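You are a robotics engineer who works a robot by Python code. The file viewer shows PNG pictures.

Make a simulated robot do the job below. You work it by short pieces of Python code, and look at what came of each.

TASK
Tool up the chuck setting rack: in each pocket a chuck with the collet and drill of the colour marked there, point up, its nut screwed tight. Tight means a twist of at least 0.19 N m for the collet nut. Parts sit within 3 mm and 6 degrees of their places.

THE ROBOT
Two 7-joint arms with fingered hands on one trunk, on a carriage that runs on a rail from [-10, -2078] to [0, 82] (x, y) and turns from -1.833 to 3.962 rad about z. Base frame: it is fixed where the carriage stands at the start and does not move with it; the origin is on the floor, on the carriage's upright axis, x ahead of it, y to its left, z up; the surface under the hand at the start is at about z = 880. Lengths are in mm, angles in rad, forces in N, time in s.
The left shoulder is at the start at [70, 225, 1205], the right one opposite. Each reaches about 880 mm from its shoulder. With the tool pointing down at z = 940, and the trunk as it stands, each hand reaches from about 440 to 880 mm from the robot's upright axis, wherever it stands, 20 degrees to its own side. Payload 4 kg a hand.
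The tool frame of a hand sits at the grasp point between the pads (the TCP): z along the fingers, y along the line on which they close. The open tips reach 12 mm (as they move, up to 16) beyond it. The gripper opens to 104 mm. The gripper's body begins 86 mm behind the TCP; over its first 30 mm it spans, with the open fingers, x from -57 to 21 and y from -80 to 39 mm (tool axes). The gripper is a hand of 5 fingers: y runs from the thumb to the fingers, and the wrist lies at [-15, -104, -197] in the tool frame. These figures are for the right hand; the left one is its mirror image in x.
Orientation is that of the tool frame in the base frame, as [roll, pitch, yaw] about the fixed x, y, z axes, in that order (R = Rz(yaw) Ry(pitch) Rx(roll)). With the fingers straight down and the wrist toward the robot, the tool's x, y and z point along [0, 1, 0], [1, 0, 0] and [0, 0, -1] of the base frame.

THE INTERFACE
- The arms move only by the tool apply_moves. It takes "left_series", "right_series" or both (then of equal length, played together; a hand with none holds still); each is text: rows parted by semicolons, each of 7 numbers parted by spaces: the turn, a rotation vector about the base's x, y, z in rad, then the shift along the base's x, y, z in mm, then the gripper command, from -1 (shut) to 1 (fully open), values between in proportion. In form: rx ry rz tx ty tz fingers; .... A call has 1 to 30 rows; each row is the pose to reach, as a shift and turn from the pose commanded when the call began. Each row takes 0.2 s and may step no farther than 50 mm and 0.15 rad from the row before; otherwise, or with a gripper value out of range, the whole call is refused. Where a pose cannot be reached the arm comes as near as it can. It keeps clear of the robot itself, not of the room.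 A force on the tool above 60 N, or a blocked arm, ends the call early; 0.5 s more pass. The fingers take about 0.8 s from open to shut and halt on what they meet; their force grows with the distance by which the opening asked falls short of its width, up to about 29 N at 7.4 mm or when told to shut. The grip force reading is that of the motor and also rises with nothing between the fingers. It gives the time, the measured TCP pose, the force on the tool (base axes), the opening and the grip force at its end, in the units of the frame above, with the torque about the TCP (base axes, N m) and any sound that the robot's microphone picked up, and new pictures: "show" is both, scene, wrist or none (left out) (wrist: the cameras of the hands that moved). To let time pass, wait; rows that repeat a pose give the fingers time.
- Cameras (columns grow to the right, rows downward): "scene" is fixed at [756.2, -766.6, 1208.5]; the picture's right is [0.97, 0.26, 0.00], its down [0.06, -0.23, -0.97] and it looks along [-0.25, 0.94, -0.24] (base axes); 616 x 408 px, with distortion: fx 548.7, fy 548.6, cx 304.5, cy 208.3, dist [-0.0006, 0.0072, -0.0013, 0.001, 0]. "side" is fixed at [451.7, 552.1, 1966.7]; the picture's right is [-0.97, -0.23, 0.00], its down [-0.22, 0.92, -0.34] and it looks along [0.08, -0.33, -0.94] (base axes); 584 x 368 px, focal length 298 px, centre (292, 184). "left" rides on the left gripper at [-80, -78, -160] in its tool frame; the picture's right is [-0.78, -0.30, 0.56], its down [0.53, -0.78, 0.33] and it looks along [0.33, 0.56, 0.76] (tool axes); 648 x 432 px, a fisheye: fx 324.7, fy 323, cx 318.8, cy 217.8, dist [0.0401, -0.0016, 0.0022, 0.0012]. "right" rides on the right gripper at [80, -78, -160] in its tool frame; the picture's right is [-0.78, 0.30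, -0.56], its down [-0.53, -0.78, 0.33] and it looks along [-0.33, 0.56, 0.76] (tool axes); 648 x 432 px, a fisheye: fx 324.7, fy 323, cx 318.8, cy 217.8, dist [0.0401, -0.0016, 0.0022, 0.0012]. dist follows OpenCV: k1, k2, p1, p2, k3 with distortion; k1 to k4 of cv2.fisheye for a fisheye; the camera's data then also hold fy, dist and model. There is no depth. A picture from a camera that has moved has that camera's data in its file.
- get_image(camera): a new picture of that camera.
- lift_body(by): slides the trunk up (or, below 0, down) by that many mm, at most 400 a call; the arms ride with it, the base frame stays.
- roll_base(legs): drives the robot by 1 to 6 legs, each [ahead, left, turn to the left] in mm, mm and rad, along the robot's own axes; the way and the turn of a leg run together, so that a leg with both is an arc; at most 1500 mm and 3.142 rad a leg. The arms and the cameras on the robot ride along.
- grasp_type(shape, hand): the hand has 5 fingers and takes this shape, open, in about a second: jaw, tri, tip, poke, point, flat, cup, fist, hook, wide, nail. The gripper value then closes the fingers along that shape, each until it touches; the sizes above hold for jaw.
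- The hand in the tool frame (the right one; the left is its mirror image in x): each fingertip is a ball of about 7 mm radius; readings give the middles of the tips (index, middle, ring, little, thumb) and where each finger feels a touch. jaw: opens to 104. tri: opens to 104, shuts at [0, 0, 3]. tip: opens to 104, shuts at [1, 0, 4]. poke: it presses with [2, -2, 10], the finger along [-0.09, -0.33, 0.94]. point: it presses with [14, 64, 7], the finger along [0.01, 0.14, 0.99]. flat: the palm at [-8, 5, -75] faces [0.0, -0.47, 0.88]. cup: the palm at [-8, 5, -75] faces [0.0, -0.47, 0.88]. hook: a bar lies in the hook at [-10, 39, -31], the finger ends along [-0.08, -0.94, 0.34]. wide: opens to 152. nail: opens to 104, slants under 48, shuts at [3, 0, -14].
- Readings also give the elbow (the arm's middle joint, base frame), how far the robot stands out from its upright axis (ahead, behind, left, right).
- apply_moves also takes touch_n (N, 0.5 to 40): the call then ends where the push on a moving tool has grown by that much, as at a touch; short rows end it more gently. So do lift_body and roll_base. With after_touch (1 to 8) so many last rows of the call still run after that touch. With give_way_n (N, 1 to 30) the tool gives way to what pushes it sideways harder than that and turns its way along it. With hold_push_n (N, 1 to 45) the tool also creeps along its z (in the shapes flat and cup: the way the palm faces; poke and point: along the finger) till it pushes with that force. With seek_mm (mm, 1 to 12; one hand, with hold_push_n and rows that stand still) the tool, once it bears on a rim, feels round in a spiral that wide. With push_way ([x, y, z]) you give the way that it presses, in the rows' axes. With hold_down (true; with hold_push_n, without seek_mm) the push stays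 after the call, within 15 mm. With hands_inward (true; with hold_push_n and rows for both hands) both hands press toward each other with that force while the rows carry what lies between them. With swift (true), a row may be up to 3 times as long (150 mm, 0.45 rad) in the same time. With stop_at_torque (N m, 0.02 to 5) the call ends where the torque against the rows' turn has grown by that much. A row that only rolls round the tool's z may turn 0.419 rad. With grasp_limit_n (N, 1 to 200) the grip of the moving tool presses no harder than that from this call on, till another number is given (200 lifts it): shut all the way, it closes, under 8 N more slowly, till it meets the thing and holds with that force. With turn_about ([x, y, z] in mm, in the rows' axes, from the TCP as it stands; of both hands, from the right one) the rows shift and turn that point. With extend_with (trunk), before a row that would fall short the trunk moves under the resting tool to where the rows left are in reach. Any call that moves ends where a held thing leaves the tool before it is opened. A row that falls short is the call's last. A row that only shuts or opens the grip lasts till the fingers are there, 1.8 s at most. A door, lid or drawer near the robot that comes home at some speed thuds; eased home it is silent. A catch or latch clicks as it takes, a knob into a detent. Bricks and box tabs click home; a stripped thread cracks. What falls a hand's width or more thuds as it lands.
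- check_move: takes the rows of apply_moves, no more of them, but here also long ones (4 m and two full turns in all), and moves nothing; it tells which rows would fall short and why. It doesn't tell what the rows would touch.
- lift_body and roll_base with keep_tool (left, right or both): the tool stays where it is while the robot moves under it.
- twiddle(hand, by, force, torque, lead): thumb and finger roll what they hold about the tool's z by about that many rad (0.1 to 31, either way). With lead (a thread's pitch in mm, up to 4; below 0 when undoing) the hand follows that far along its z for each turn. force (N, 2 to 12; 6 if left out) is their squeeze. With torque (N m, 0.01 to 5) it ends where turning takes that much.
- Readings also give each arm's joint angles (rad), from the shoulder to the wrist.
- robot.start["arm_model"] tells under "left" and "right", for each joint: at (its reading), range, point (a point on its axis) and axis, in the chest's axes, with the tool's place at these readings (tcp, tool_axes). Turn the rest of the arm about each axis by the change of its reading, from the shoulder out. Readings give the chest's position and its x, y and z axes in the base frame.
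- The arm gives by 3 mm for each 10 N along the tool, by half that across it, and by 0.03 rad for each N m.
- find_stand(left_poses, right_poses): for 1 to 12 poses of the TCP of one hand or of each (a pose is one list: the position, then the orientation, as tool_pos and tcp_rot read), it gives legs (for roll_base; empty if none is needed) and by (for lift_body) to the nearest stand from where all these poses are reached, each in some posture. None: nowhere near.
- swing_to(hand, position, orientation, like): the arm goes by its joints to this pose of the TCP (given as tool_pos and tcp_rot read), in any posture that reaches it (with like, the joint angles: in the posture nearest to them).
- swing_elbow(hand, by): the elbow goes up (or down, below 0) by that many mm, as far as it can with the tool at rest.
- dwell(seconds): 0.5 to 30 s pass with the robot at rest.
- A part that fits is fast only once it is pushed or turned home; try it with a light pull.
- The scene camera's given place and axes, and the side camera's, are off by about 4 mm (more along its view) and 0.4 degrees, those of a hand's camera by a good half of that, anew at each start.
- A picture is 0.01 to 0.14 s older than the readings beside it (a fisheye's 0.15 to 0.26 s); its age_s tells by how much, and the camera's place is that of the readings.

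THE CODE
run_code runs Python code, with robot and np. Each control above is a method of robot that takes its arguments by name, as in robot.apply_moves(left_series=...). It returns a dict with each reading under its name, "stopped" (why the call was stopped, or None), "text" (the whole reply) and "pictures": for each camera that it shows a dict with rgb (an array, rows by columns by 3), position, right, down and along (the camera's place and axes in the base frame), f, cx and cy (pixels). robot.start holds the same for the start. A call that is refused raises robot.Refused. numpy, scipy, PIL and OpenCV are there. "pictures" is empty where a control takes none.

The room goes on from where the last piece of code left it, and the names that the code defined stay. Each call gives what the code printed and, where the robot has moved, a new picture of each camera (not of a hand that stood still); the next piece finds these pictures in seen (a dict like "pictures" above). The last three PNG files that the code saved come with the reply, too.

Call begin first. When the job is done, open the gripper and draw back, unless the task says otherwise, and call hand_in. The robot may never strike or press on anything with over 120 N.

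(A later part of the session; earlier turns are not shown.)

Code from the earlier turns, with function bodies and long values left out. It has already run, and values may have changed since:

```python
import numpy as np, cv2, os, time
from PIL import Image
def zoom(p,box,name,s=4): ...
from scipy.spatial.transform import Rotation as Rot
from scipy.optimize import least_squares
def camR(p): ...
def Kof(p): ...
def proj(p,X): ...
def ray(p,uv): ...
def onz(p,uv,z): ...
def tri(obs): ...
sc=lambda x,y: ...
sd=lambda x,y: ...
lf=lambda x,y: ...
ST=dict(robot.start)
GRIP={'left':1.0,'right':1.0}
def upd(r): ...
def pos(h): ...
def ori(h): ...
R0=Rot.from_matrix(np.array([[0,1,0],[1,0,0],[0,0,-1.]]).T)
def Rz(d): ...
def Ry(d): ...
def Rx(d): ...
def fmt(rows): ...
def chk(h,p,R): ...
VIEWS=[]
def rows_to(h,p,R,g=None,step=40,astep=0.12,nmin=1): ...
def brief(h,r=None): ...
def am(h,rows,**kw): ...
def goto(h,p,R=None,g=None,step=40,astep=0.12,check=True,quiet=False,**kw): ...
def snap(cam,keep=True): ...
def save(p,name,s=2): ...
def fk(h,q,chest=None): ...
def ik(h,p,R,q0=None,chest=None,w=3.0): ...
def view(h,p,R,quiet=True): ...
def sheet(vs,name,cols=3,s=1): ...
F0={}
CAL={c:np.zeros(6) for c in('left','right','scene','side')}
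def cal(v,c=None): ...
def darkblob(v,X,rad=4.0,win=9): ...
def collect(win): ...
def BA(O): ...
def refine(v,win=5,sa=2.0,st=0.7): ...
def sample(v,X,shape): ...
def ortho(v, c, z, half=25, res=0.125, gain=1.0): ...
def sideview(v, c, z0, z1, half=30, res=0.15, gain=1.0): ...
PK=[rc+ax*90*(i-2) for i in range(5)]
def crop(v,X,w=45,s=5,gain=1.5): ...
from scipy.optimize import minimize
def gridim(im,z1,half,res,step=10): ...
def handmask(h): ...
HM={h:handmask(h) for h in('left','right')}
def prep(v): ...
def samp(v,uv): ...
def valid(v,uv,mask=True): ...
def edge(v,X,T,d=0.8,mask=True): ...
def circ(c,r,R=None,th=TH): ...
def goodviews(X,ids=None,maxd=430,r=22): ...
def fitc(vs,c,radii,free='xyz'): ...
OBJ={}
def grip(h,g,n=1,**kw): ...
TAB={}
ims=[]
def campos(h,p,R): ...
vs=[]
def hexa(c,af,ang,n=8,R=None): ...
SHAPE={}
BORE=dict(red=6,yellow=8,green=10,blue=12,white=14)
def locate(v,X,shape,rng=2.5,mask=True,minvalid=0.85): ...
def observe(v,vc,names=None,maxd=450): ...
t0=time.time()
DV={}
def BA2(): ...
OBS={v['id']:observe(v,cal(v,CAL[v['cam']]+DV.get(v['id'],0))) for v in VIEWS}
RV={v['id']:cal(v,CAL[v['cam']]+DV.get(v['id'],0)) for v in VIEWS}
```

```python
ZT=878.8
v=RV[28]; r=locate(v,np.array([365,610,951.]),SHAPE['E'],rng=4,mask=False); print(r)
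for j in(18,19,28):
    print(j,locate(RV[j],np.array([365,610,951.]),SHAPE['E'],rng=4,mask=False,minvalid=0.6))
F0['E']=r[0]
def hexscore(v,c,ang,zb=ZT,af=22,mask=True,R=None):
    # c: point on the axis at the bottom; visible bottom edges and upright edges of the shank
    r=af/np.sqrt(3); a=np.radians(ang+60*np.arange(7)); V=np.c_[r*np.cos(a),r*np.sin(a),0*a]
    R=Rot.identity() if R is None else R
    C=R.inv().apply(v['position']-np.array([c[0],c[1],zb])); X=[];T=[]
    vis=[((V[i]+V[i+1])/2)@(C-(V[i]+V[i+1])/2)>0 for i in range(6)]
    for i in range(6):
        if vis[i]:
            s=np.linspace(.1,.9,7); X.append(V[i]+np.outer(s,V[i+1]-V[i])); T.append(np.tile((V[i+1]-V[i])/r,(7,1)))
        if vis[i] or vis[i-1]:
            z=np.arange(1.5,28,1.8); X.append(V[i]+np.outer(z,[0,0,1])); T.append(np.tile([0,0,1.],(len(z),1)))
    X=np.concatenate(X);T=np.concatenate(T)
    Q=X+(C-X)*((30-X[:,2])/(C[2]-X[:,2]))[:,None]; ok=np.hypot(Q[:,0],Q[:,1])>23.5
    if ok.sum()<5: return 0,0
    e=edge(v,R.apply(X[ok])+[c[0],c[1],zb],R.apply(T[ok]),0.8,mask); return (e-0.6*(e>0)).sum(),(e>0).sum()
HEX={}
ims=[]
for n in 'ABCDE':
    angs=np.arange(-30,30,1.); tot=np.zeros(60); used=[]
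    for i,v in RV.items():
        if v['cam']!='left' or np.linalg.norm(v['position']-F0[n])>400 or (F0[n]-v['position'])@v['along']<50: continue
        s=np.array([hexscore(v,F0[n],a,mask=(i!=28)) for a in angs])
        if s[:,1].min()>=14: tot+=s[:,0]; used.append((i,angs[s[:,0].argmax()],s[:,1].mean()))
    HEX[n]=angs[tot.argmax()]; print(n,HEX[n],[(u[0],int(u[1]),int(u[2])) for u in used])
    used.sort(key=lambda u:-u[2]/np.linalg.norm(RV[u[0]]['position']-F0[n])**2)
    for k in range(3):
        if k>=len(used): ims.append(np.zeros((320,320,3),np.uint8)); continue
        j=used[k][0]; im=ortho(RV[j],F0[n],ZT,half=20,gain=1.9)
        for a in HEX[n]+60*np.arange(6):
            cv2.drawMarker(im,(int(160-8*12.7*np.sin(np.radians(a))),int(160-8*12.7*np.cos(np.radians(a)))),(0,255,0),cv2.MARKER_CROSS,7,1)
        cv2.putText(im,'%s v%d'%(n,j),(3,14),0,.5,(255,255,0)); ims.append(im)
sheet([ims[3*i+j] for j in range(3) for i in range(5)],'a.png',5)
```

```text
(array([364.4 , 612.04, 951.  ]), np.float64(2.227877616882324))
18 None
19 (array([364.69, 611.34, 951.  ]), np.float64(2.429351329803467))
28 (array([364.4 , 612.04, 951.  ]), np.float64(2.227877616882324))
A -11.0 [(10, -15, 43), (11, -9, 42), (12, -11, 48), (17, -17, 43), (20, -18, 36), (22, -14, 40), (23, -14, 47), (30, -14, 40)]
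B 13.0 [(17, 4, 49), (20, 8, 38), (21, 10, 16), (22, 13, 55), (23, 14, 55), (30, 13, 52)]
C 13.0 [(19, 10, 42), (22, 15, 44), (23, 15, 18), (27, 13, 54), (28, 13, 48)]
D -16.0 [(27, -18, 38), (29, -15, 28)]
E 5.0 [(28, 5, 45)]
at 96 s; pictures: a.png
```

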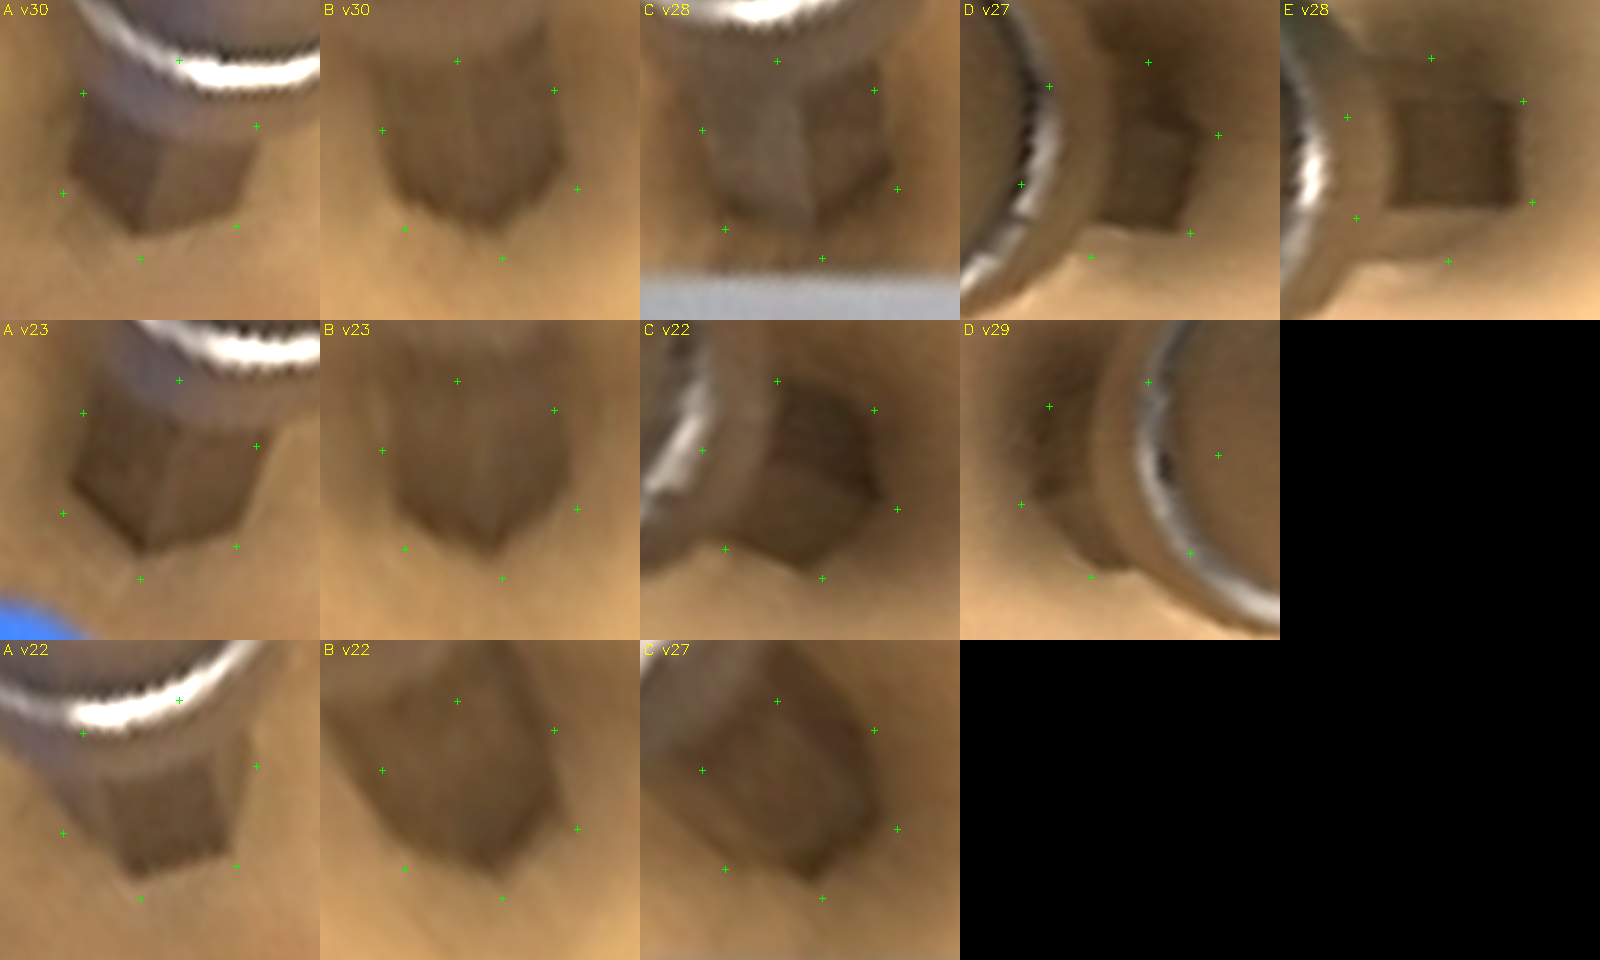

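```python
F0['E']=np.array([364.6,611.6,951.])
use={'A':(10,17,22,23,30),'B':(17,22,23,30),'C':(19,22,27,28),'D':(27,29),'E':(28,)}
for n,ids in use.items():
    best=[]
    for zb in(ZT+1.5,ZT+2.25,ZT+3,ZT+3.75):
        for af in(21,22,23):
            angs=HEX[n]+np.arange(-8,8.1,1.)
            s=[sum(hexscore(RV[i],F0[n],a,zb,af,mask=(i!=28))[0]/hexscore(RV[i],F0[n],a,zb,af,mask=(i!=28))[1] for i in ids) for a in angs]
            best.append((round(max(s),3),round(zb-ZT,2),af,float(angs[np.argmax(s)])))
    best.sort(reverse=True); print(n,[tuple(float(x) for x in b) for b in best[:4]])
```

```text
A [(2.802, 3.0, 22.0, -16.0), (2.783, 2.25, 22.0, -16.0), (2.733, 1.5, 21.0, -15.0), (2.731, 2.25, 21.0, -15.0)]
B [(1.672, 2.25, 22.0, 10.0), (1.669, 1.5, 21.0, 9.0), (1.626, 2.25, 21.0, 6.0), (1.618, 1.5, 22.0, 10.0)]
C [(1.481, 1.5, 22.0, 13.0), (1.407, 1.5, 21.0, 13.0), (1.402, 2.25, 22.0, 13.0), (1.357, 2.25, 23.0, 13.0)]
D [(0.903, 2.25, 22.0, -17.0), (0.887, 1.5, 21.0, -18.0), (0.885, 1.5, 22.0, -17.0), (0.856, 3.0, 23.0, -16.0)]
E [(0.471, 2.25, 22.0, 2.0), (0.468, 1.5, 22.0, 3.0), (0.465, 2.25, 23.0, 2.0), (0.455, 3.0, 23.0, 2.0)]
at 96 s; pictures: none, as the robot has not moved
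```

```python
HEX=dict(A=-16,B=10,C=13,D=-17,E=2)
def rest(s=0.5): return upd(robot.dwell(seconds=s))
def fine(h,p,R,tol=0.35,atol=0.25,n=4,quiet=True,**kw):
    p=np.array(p,float)
    for i in range(n):
        e=p-pos(h); a=np.degrees((R*ori(h).inv()).magnitude())
        if np.linalg.norm(e)<tol and a<atol: break
        goto(h,p,R,check=np.linalg.norm(e)>10 or a>5,quiet=True,**kw)
    if not quiet: brief(h)
def look(h='left',keep=False):
    rest(); v=snap(h,keep); return cal(v)
def overlay(v,curves,center,w=70,s=5,gain=1.5):
    uv=proj(v,center)[0]; im=crop(v,center,w,s,gain)
    for X in curves:
        for q in proj(v,X):
            x,y=(q-uv+w-0.5+0.5)*s-0.5; cv2.circle(im,(int(round(x)),int(round(y))),1,(0,255,0),-1)
    return im
n='C'; R=Rz(-10)*R0
goto('left',(*F0[n][:2],1040),R,g=0.4)
fine('left',(*F0[n][:2],985),R,quiet=False)
v=look(); r=locate(v,F0[n],SHAPE[n],mask=False); print(r,F0[n],ST['left_fingertips'])
sheet([overlay(v,[circ(r[0],16.4)[0]],F0[n],100,4)],'a.png',1)
```

```text
t99 left pos [ 608.5  421.1 1039.5] rot [ 0.11  0.21 -9.61] F [0.4 0.  1.2] T [-0.01  0.02  0.01] w 71.9 gf 0.1 | left joints allow a turn about the tool's z of: [1.745, -2.967]
t102 left pos [611.  420.  984.7] rot [-0.06 -0.38 -9.73] F [ 0.   0.7 -0.8] T [ 0.   -0.01  0.02] w 71.6 gf 0.1
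(array([607.9 , 421.95, 951.03]), np.float64(0.4176271855831146)) [609.86 420.17 951.03] [[-8.2, 42.9, 4.4], [9.0, 44.6, 4.5], [25.3, -6.9, -55.4], [36.0, -8.1, -61.8], [0.3, -44.7, 3.4]]
at 102 s; pictures: scene, left, side, a.png
```

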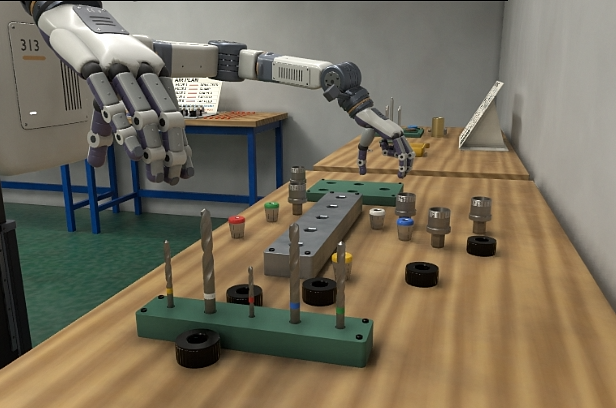

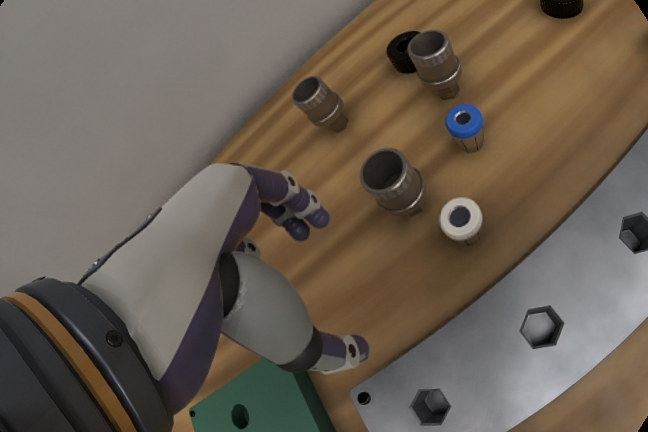

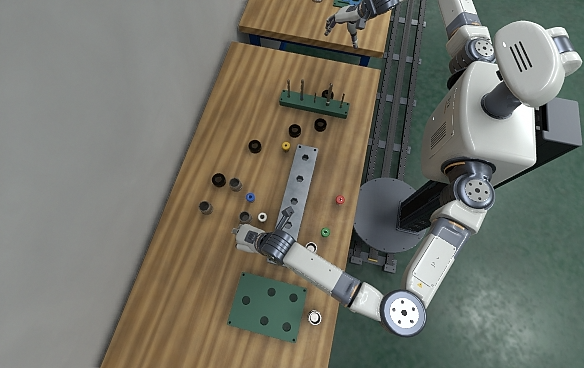

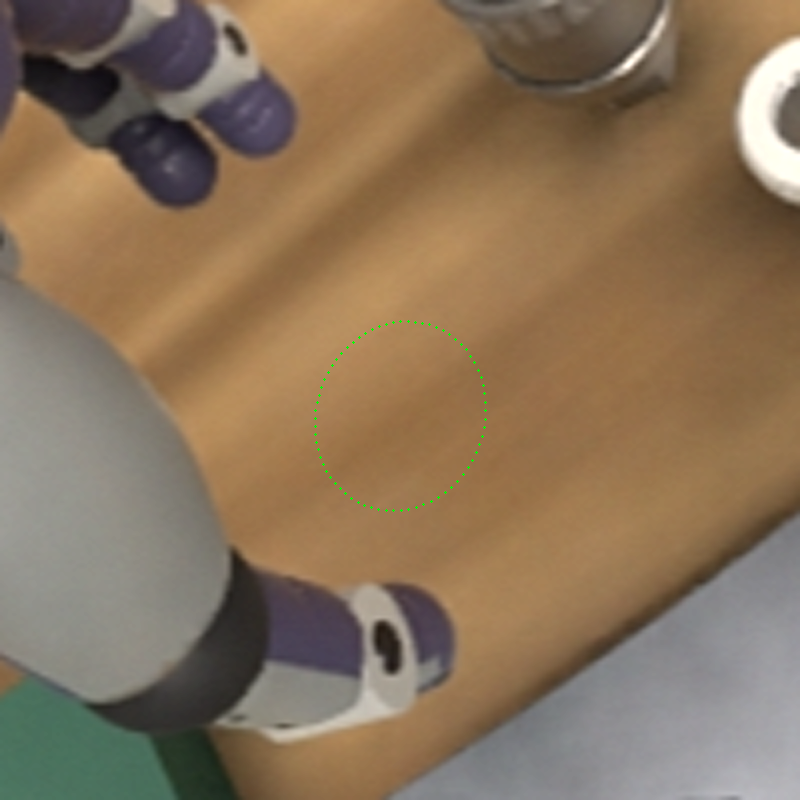

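```python
VIEWS.append(dict(v)); 
v0=v; VIEWS.pop()
c=onz(v0,(384,171),951); print(c)
r=locate(v0,c,SHAPE['C'],rng=4,mask=False); print(r); F0['C']=r[0]
def refine(v,names=None,sa=1.0,st=0.5,maxd=450):
    """refit one view's pose on the fixed landmarks (screws and empty pockets)"""
    raw=v.get('raw',v); c0=CAL[raw['cam']]
    names=[n for n in FIX] if names is None else names
    o=observe(raw,cal(raw),names,maxd)
    if not o: out=cal(raw); out['n']=0; out['d']=np.zeros(6); out['raw']=raw; return out
    X=np.array([F0[n] for n,q in o]); U=np.array([q for n,q in o])
    s=least_squares(lambda d:np.r_[((proj(cal(raw,c0+d),X)-U)/0.25).ravel(),d[:3]/sa,d[3:]/st],np.zeros(6),loss='soft_l1')
    out=cal(raw,c0+s.x); out['n']=len(o); out['d']=s.x; out['raw']=raw; return out
FIX=['r1','r2','r3','r4','s1','s2','s3','s4','g1','g2','g3','g4','p1','p2','p3','p4','p5']
def look(h='left',keep=False):
    rest(); raw=snap(h,keep); v=cal(raw); v['raw']=raw; return v
goto('left',(610,420,1040),R)
vs=[look()]
goto('left',(600,330,1050),Rx(20)*R0); vs.append(look())
goto('left',(620,400,1050),Ry(-20)*R0); vs.append(look())
vs=[refine(v) for v in vs]
for v in vs:
    print(v['n'],v['d'])
    for n in ['A','B','C','D','white','blue','n1','n2']:
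        r=locate(v,F0[n],SHAPE[n]); 
        if r: print('  ',n,r[0]-F0[n],round(r[1],2))
sheet(vs,'a.png',3)
```

```text
[667.57 352.77 951.  ]
(array([670.26, 353.15, 951.  ]), np.float64(1.7116323709487915))
t103 left pos [ 610.   419.8 1040.9] rot [ -0.17  -0.03 -10.3 ] F [ 0.3 -0.7 -0.5] T [ 0.   -0.02  0.02] w 71.6 gf 0.2 | left joints allow a turn about the tool's z of: [1.745, -2.967]
t105 left pos [ 599.7  330.4 1050. ] rot [20.11 -0.14  0.36] F [-0.8 -0.5 -0.9] T [-0.01  0.03  0.02] w 71.6 gf 0.1 | left joints allow a turn about the tool's z of: [3.316, -2.443]
t107 left pos [ 620.4  400.5 1051.8] rot [ -0.18 -19.97  -0.21] F [ 0.1 -0.2 -0.3] T [ 0.03 -0.02 -0.02] w 71.6 gf 0.1 | left joints allow a turn about the tool's z of: [0.175, -2.443]
5 [-1.5   0.33 -1.18 -0.56 -1.39 -0.04]
   A [-0.09  0.11  0.  ] 1.77
   B [0.05 0.12 0.  ] 1.72
   C [-0.05 -0.26  0.  ] 1.68
   white [-0.17 -0.03  0.  ] 2.05
   blue [0.09 0.1  0.  ] 1.47
   n1 [-0.36  0.17  0.  ] 1.54
   n2 [ 0.14 -0.51  0.  ] 1.62
3 [-0.21 -0.54  0.3   0.99 -0.37 -0.25]
   A [-0.26 -0.34  0.  ] 1.73
   B [-0.08 -0.39  0.  ] 1.77
   C [ 0.16 -0.3   0.  ] 1.77
   white [-0.22 -0.9   0.  ] 1.74
   blue [ 0.09 -0.26  0.  ] 1.42
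   n1 [-0.56 -0.19  0.  ] 1.48
2 [ 0.11 -0.68  0.52  0.49  0.12  0.06]
   A [-0.37 -0.02  0.  ] 1.74
   B [ 0.13 -0.3   0.  ] 1.85
   C [ 0.14 -0.43  0.  ] 1.73
   white [-0.21 -0.34  0.  ] 1.97
   blue [-0.04 -0.13  0.  ] 1.4
   n1 [-0.59 -0.33  0.  ] 1.34
at 107 s; pictures: scene, left, side, a.png
```

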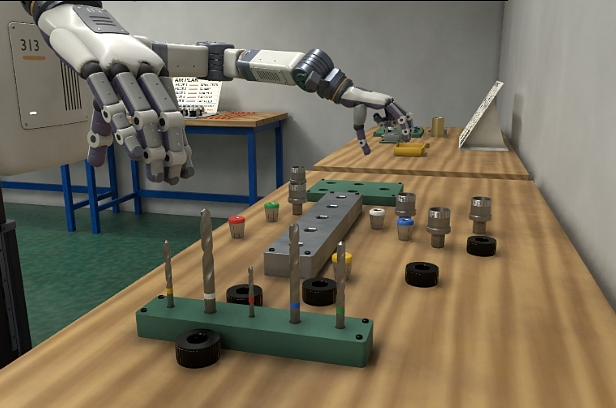

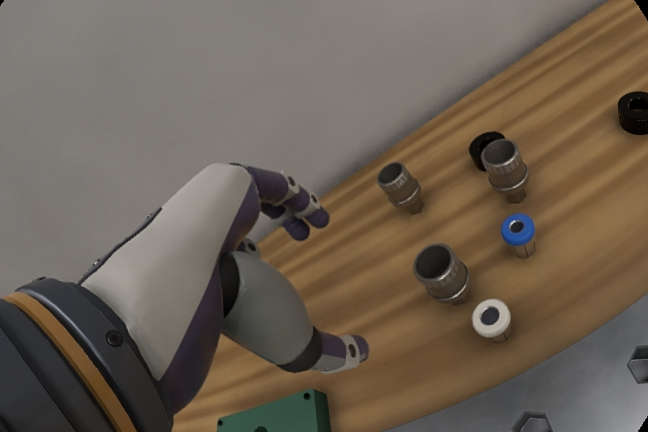

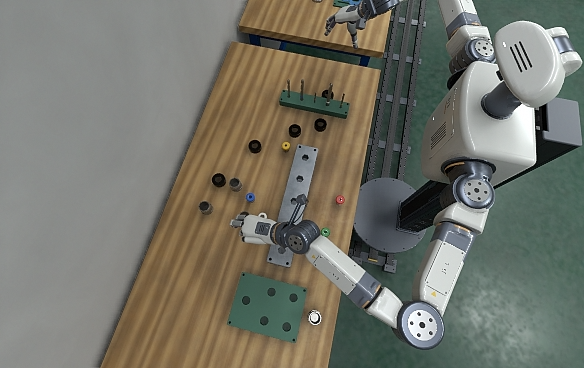

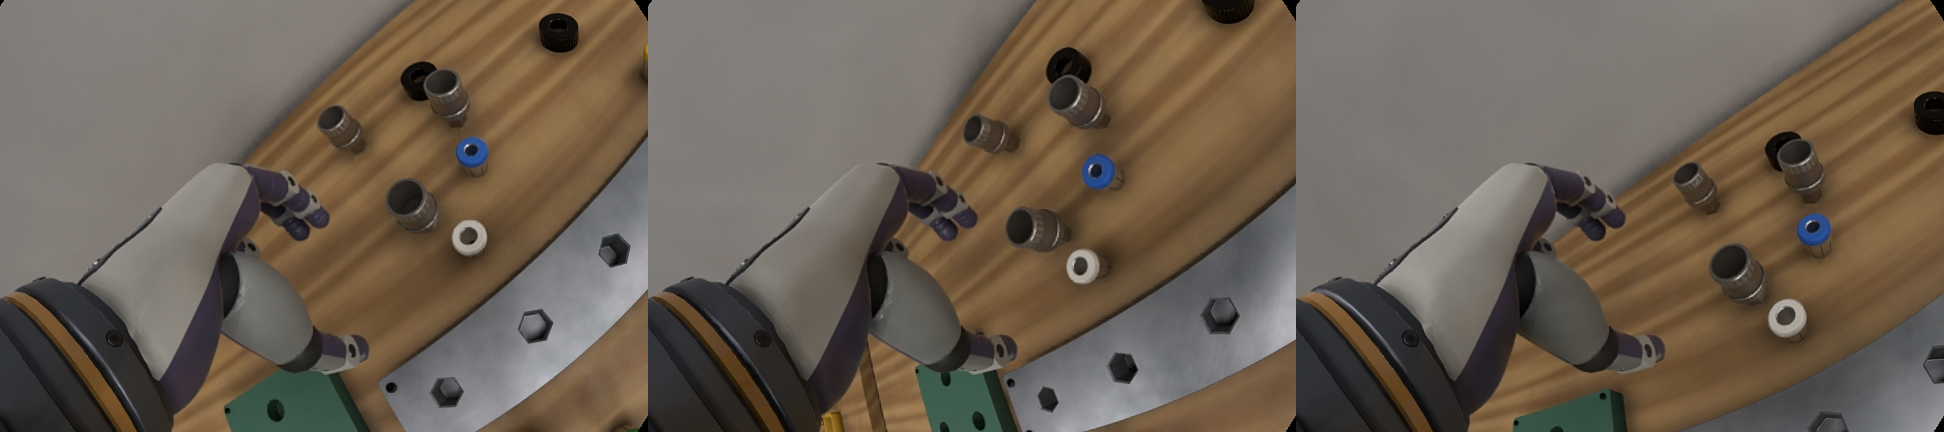

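```python
F0['C']=np.array([670.3,352.9,951.])
def hexfit(vs,c,zb=ZT+2.3,mask=True):
    angs=np.arange(-30,30,1.); tot=np.zeros(60); each=[]
    for v in vs:
        s=np.array([hexscore(v,c,a,zb,22,mask) for a in angs]); 
        if s[:,1].min()>=8: q=s[:,0]/s[:,1]; tot+=q; each.append(float(angs[q.argmax()]))
    return angs[tot.argmax()],each
a,e=hexfit(vs+[refine(v0)],F0['C']); print(a,e); HEX['C']=a
ims=[]
for v in vs+[refine(v0)]:
    im=ortho(v,F0['C'],ZT+2.3,half=20,gain=1.9)
    for b in a+60*np.arange(6): cv2.drawMarker(im,(int(160-8*12.7*np.sin(np.radians(b))),int(160-8*12.7*np.cos(np.radians(b)))),(0,255,0),cv2.MARKER_CROSS,7,1)
    ims.append(im)
sheet(ims,'a.png',4)
def toolpose(v):
    """tool pose that goes with a (refined) view"""
    raw=v['raw']; n=cal(raw); Q=camR(v).T@camR(n)
    return v['position']+Q@(raw['tp']-n['position']),Rot.from_matrix(Q)*raw['tR']
goto('left',(560,330,1010),Rz(-20)*R0)
cum=np.zeros(3)
for d in [(0,0,-10),(1,0,0),(1,0,0),(-1,0,0),(-1,0,0),(0,1,0),(0,1,0),(0,-2,0),(10,0,0),(-10,0,0),(0,0,10),(0,0,-10)]:
    am('left',[[0,0,0,*d,GRIP['left']]]); cum+=d; v=refine(look(),sa=2,st=1); p,R=toolpose(v)
    print(d,'read',pos('left')-cum,(ori('left')*R0.inv()).as_euler('xyz',degrees=True),'seen',p-cum,(R*R0.inv()).as_euler('xyz',degrees=True),v['n'],'p4 px',locate(cal(v['raw']),F0['p4'],SHAPE['p4'])[0]-F0['p4'])
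```

```text
14.0 [24.0, 14.0, 15.0, 17.0]
t109 left pos [ 560.8  329.  1008.4] rot [  0.23   0.09 -19.98] F [ 0.  -0.7 -0.3] T [0.   0.   0.01] w 71.6 gf 0.0 | left joints allow a turn about the tool's z of: [2.967, -2.793]
(0, 0, -10) read [ 559.9  329.6 1009.6] [  0.17   0.09 -19.98] seen [ 559.32  330.88 1009.07] [  0.21   0.08 -19.89] 7 p4 px [ 0.75 -1.05  0.  ]
(1, 0, 0) read [ 559.7  330.  1008.1] [  0.23  -0.03 -19.98] seen [ 559.85  330.48 1009.09] [  0.29  -0.11 -19.85] 7 p4 px [-0.38 -0.65  0.  ]
(1, 0, 0) read [ 559.4  330.  1008.4] [  0.23  -0.03 -19.98] seen [ 559.62  328.68 1008.6 ] [  0.18  -0.09 -19.93] 7 p4 px [-0.25  1.41  0.  ]
(-1, 0, 0) read [ 559.1  330.7 1009.3] [  0.17  -0.03 -19.87] seen [ 558.7   330.53 1009.5 ] [  0.21  -0.03 -19.89] 8 p4 px [0.42 0.13 0.  ]
(-1, 0, 0) read [ 558.5  329.8 1008.5] [  0.17   0.21 -19.98] seen [ 558.55  330.   1008.  ] [  0.25   0.19 -20.  ] 8 p4 px [ 0.01 -0.09  0.  ]
(0, 1, 0) read [ 559.8  330.5 1008.5] [  0.17   0.03 -19.87] seen [ 559.69  330.5  1007.99] [  0.19   0.02 -19.89] 8 p4 px [0.3 0.  0. ]
(0, 1, 0) read [ 560.4  329.5 1008.8] [  0.23  -0.09 -19.98] seen [ 560.11  329.53 1007.49] [  0.3   -0.1  -19.97] 8 p4 px [0.61 0.26 0.  ]
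(0, -2, 0) read [ 559.5  330.8 1007.5] [  0.23  -0.09 -19.98] seen [ 560.59  330.77 1006.84] [  0.26  -0.17 -20.02] 8 p4 px [-1.04  0.13  0.  ]
(10, 0, 0) read [ 559.8  328.3 1008.4] [  0.23   0.03 -19.98] seen [ 559.5   328.34 1008.4 ] [  0.25   0.01 -19.95] 7 p4 px [0.36 0.01 0.  ]
(-10, 0, 0) read [ 558.5  330.  1008.6] [  0.23   0.03 -20.1 ] seen [ 559.52  330.45 1008.73] [  0.35  -0.03 -20.07] 8 p4 px [-1.13 -0.48  0.  ]
(0, 0, 10) read [ 559.9  328.7 1008.3] [  0.23   0.03 -20.1 ] seen [ 559.37  328.86 1007.51] [  0.24   0.04 -20.1 ] 8 p4 px [ 0.74 -0.06  0.  ]
(0, 0, -10) read [ 559.9  329.3 1008.2] [  0.23   0.03 -20.1 ] seen [ 560.05  330.52 1008.41] [  0.31   0.   -20.13] 8 p4 px [-0.14 -1.42  0.  ]
at 121 s; pictures: scene, left, side, a.png
```

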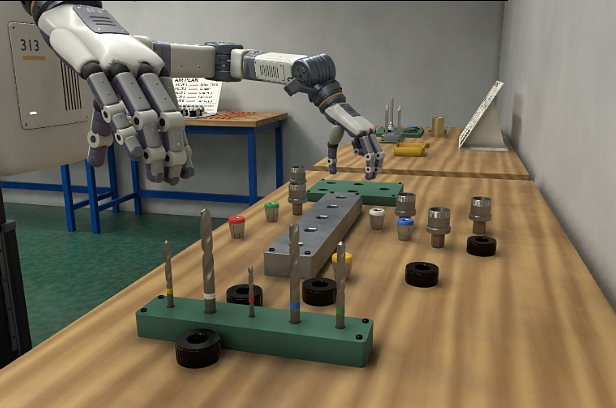

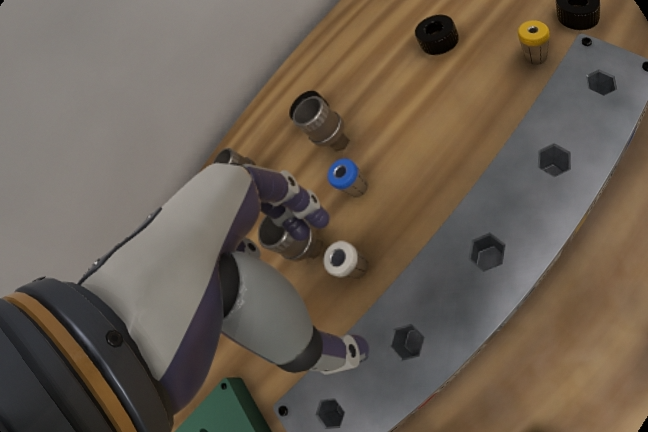

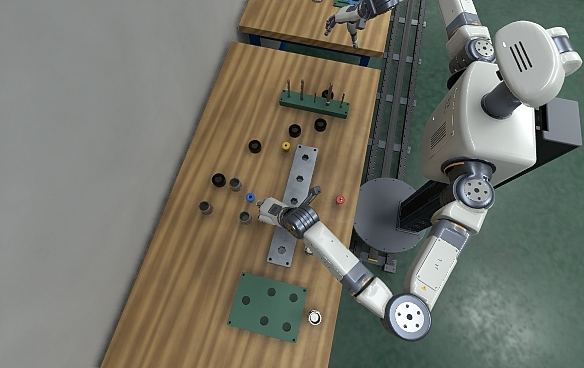

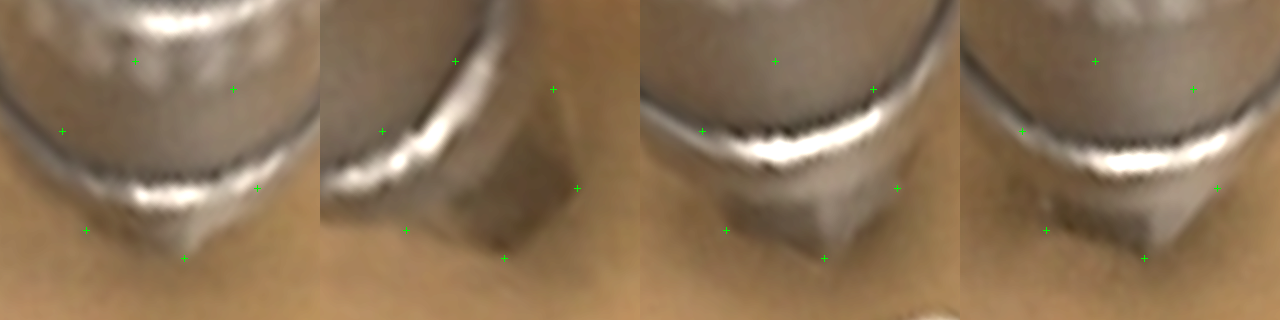

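```python
CMD={h:dict(p=pos(h),R=ori(h),v=0.8) for h in('left','right')}
CMD['left']['p']=np.array([559.6,329.8,1008.5])+cum; CMD['left']['v']=0.1
def resync(h): CMD[h]=dict(p=pos(h),R=ori(h),v=0.8)
def fuse(h,p,R,var=0.8):
    c=CMD[h]; k=c['v']/(c['v']+var); c['p']=c['p']+k*(p-c['p']); c['v']*=1-k
    c['R']=Rot.from_rotvec(max(k,0.3)*(R*c['R'].inv()).as_rotvec())*c['R']
def am(h,rows,**kw):
    r=upd(robot.apply_moves(**{h+'_series':fmt(rows)},**kw)); GRIP[h]=rows[-1][6]
    c=CMD[h]; last=np.array(rows[-1],float)
    if r['stopped'] or any(k in kw for k in('hold_push_n','give_way_n','seek_mm','extend_with')): resync(h)
    else:
        dR=Rot.from_rotvec(last[:3]); ta=np.array(kw.get('turn_about',(0,0,0)),float)
        c['p']=c['p']+last[3:6]+ta-dR.apply(ta); c['R']=dR*c['R']
        c['v']+=0.01+(np.linalg.norm(last[3:6])*0.002)**2+(np.linalg.norm(last[:3])*0.5)**2
        if np.linalg.norm(ST[h+'_ft_force'])<6:
            if np.linalg.norm(pos(h)-c['p'])>4.5: print('  resync',pos(h)-c['p']); resync(h)
            else: fuse(h,pos(h),ori(h))
    return r
def rows_to(h,p,R,g=None,step=40,astep=0.12,nmin=1):
    d=np.array(p,float)-CMD[h]['p']; rv=(R*CMD[h]['R'].inv()).as_rotvec()
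    n=int(max(nmin,np.ceil(np.linalg.norm(d)/step),np.ceil(np.linalg.norm(rv)/astep)))
    g=GRIP[h] if g is None else g
    return [[*(rv*i/n),*(d*i/n),g] for i in range(1,n+1)]
def brief(h,r=None):
    s='t%.0f %s pos %s rot %s F %s T %s w %.1f gf %.1f'%(ST['t'],h,pos(h),np.round((ori(h)*R0.inv()).as_euler('xyz',degrees=True),1),np.array(ST[h+'_ft_force']),np.array(ST[h+'_torque']),ST[h+'_grip_width'],ST[h+'_grasp_force'])
    if r is not None:
        if r.get('stopped'): s+=' STOPPED: '+str(r['stopped'])
        for k in r:
            if k not in robot.start and 'joints allow' not in k: s+=' | %s: %s'%(k,r[k])
    print(s)
def intool(v,X): return v['raw']['tR'].inv().apply(X-v['raw']['tp'])
def find(v,n,rng=3,minscore=1.1,**kw):
    r=locate(v,F0[n],SHAPE[n],rng=rng,mask=False,**kw)
    if r is None or r[1]<minscore: raise RuntimeError('%s not found %s'%(n,r))
    return r[0]
def approach(n,R,zg,g,zsafe=1035,zlook=45,h='left',off=(0,0,0)):
    off=R.apply(off)
    goto(h,np.array([*F0[n][:2],zsafe])-off,R,g=g,quiet=True)
    goto(h,np.array([*F0[n][:2],zg+zlook])-off,R,quiet=True)
    v=look(h); X=find(v,n); print('seen',X-F0[n])
    r=goto(h,np.array([*F0[n][:2],zg])-off,R,step=10,touch_n=5)
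    return r
n='C'; R=Rz(-40)*R0
approach(n,R,940,0.3)
v=look(); X=find(v,n); print(intool(v,X))
sheet([overlay(v,[circ(X,16.4)[0]],X,100,4)],'a.png',1)
```

```text
seen [ 0.38 -0.66  0.  ]
t126 left pos [669.6 353.7 940.7] rot [ -0.1   0.  -39.8] F [-0.1  0.4  0.4] T [ 0.   -0.01 -0.01] w 66.0 gf 0.0
[ -1.86   0.03 -10.4 ]
at 127 s; pictures: scene, left, side, a.png
```

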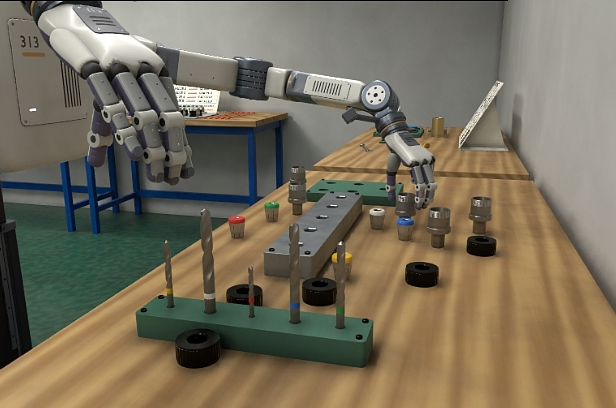

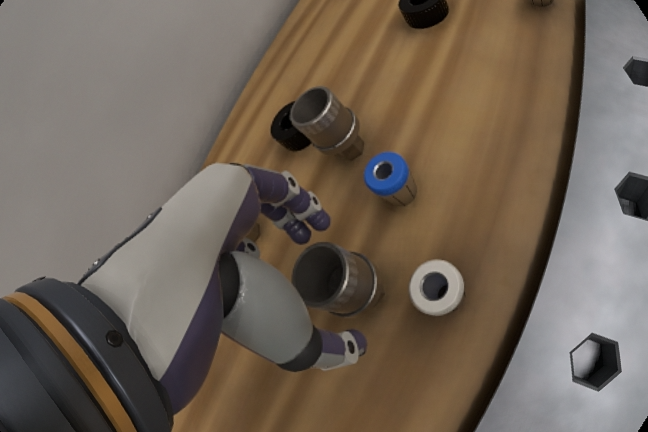

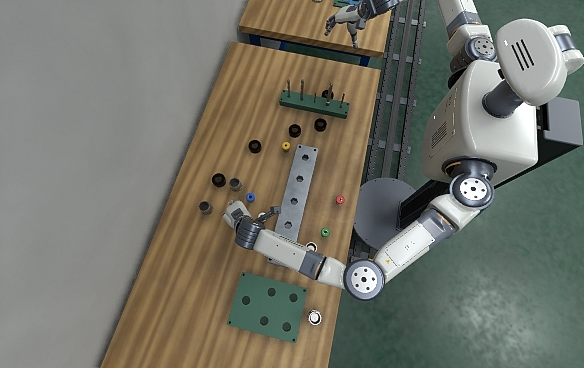

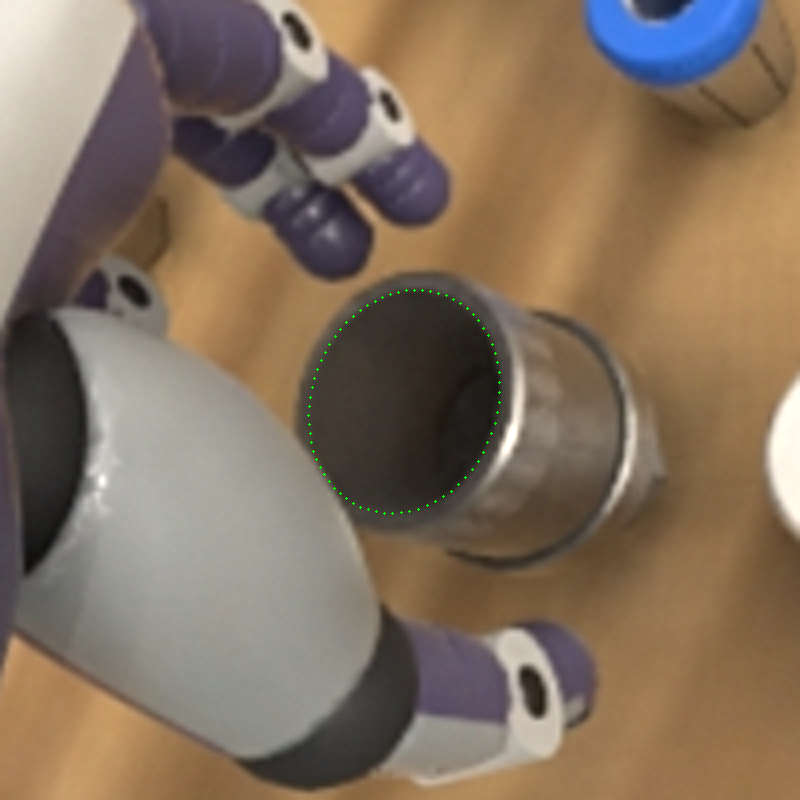

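```python
def shift(h,d,g=None,n=1,**kw):
    d=np.array(d,float); return am(h,[[0,0,0,*(d*i/n),GRIP[h] if g is None else g] for i in range(1,n+1)],**kw)
def center(n,h='left',tol=0.8,off=(0,0),tries=5,**kw):
    for i in range(tries):
        v=look(h); X=find(v,n,**kw); e=intool(v,X)-[*off,0]; e[2]=0; print('  off',e[:2],end='')
        if np.linalg.norm(e)<tol: break
        shift(h,ori(h).apply(e)*(0.4 if np.linalg.norm(e)<2.5 else 0.8))
    print(); return v,X
v,X=center('C')
brief('left')
r=grip('left',-1,grasp_limit_n=6); brief('left',r); print(r['text'])
v1=look(); 
r=grip('left',-1,grasp_limit_n=15); brief('left',r); print(ST['left_fingertips'])
v2=look()
sheet([overlay(u,[circ(X,16.4)[0]],X,80,4) for u in(v,v1,v2)],'a.png',3)
```

```text
off [-1.69  0.14]  off [ 0.43 -0.53]
t128 left pos [670.5 352.7 939.9] rot [ -0.1  -0.1 -39.9] F [-0.2  0.2  0.3] T [ 0.02 -0.02  0.  ] w 66.0 gf 0.0
t130 left pos [670.4 352.6 939.9] rot [ -0.1   0.  -39.8] F [0.2 0.1 0.5] T [ 0.06 -0.02  0.  ] w 32.5 gf 5.9 | left_mean force: [0.09, -0.03, -0.04] | left_touch: [[-6.4, 18.4, 4.3], [7.8, 16.6, 3.9], None, None, [0.8, -19.5, 3.0]] | right_mean force: [0.03, 0.04, 0.24]
t: 130.2
left_tool_pos: [670.4, 352.6, 939.9]
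left_tcp_rot: [-3.141, 0.002, 0.877]
left_ft_force: [0.2, 0.1, 0.5]
left_mean force: [0.09, -0.03, -0.04]
left_torque: [0.06, -0.02, 0.0]
left_grip_width: 32.5
left_grasp_force: 5.9
left_shape: tri
left_fingertips: [[-8.1, 22.5, 3.9], [8.8, 22.1, 4.8], [24.8, -7.3, -60.1], [36.1, -7.9, -66.3], [-0.2, -25.8, 2.8]]
left_touch: [[-6.4, 18.4, 4.3], [7.8, 16.6, 3.9], -, -, [0.8, -19.5, 3.0]]
left_joint angles: [1.328, 0.916, -1.456, 1.145, 1.833, -0.88, -0.621]
left_elbow: [286.0, 487.0, 1182.3]
right_tool_pos: [479.3, -328.4, 1121.6]
right_tcp_rot: [3.138, 0.0, 1.224]
right_ft_force: [0.3, 0.2, -0.2]
right_mean force: [0.03, 0.04, 0.24]
right_torque: [0.0, -0.03, -0.03]
right_grip_width: 103.8
right_grasp_force: 0.0
right_shape: jaw
right_fingertips: [[6.7, 58.3, 2.6], [-11.5, 58.9, 4.2], [-27.1, 58.9, -0.3], [-42.5, 56.7, -18.7], [-0.1, -59.0, 1.5]]
right_joint angles: [1.644, 1.307, -1.351, 2.231, -1.997, 1.581, -1.92]
right_elbow: [175.3, -549.3, 1247.2]
left joints allow a turn about the tool's z of: [0.698, -2.793]
trunk travel left (down, up): [-728.0, 212.0]
robot x, y, heading: [-1.0, 0.4, -0.003]
stands out: [728.0, 228.0, 549.0, 2299.0]
chest position: [-0.4, -0.8, 1232.8]
chest axes: [[1.0, 0.0, 0.0], [0.0, 1.0, 0.0001], [0.0, -0.0001, 1.0]]
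t131 left pos [670.5 352.8 939.9] rot [ -0.1   0.  -39.8] F [-1.2 -0.6  0.7] T [-0.01  0.01  0.02] w 30.3 gf 14.8 | left_mean force: [0.31, -0.06, 0.02] | left_touch: [[-6.0, 17.4, 3.8], [7.2, 17.3, 4.8], None, None, [0.1, -19.5, 3.0]] | right_mean force: [-0.24, -0.04, 0.22]
[[-8.3, 22.4, 3.9], [9.0, 21.0, 4.5], [25.7, -4.4, -64.9], [36.8, -5.8, -69.9], [-1.7, -25.0, 3.1]]
at 132 s; pictures: scene, left, side, a.png
```

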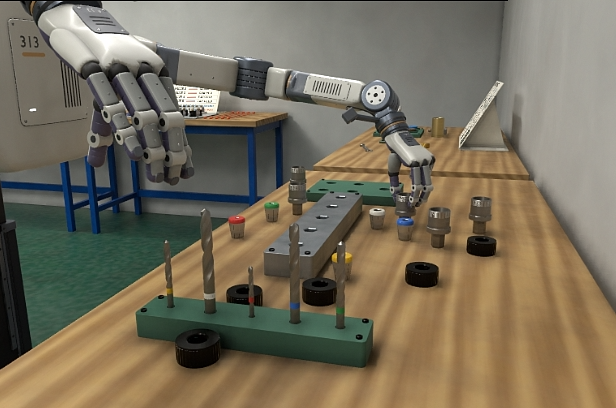

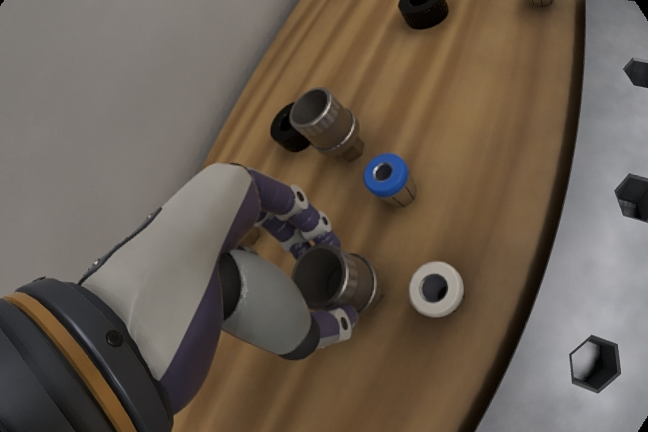

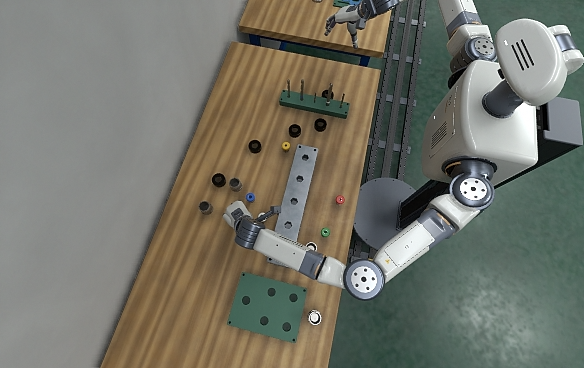

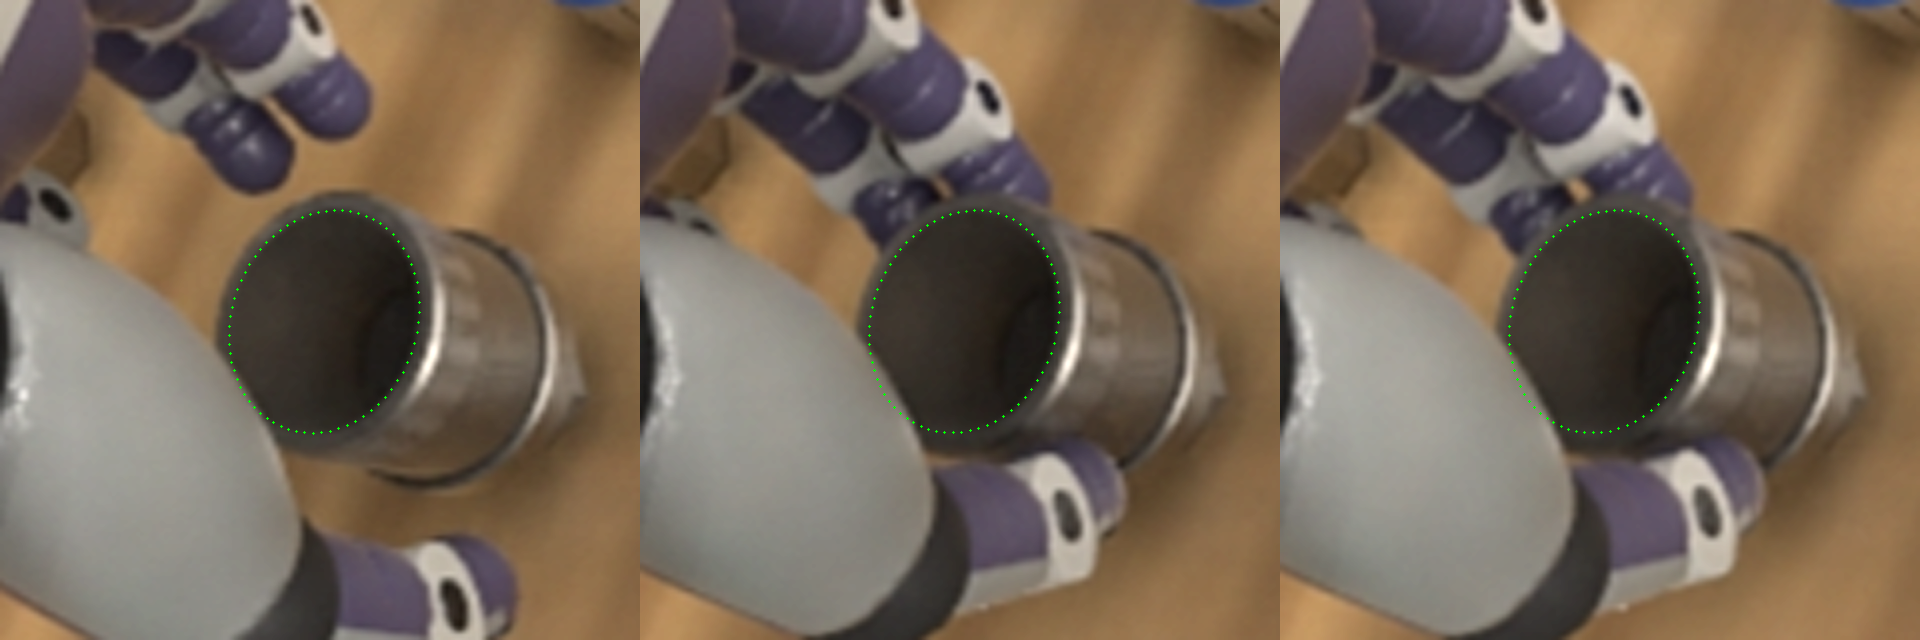

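```python
def toolcam(v):
    """the calibrated camera in the tool frame flipped so that z is up (x=tool y, y=tool x)"""
    raw=v['raw']; n=cal(raw); Q=(R0*raw['tR'].inv()).as_matrix(); o=dict(n); o.pop('fl',None)
    o['position']=Q@(n['position']-raw['tp']); o['right'],o['down'],o['along']=camR(n)@Q.T; return o
# learn the flange edge from the picture on the bench
tv=toolcam(v); c=(R0*v['raw']['tR'].inv()).apply(X-v['raw']['tp']); Rt=R0*v['raw']['tR'].inv(); print(c,tv['position'])
az=np.arctan2(*(tv['position']-c)[1::-1]); arc=az+np.radians(np.linspace(-95,95,60))
M=np.array([[edge(tv,*circ(c+Rt.apply([0,0,z]),r,Rt,arc-np.radians(40)),d=.7,mask=False).mean() for r in np.arange(19,24.1,.25)] for z in np.arange(-28,-46,-.5)])
im=cv2.resize(((M-M.min())/(M.max()-M.min())*255).astype(np.uint8),None,fx=16,fy=16,interpolation=cv2.INTER_NEAREST); Image.fromarray(im).save('b.png')
i,j=np.unravel_index(M.argmax(),M.shape); print(-28-.5*i,19+.25*j)
shift('left',(0,0,40),n=5); brief('left')
v3=look()
sheet([crop(toolcam(u),(0,0,0),80,4) for u in(v2,v3)],'a.png',2)
```

```text
[-0.53  0.43 11.1 ] [-77.18 -78.77 162.54]
-30.5 21.75
t133 left pos [671.2 352.7 979.9] rot [ -0.1  -0.  -39.9] F [-0.9  0.1 -4.3] T [-0.02  0.    0.  ] w 29.2 gf 15.0
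at 134 s; pictures: scene, left, side, b.png, a.png
```

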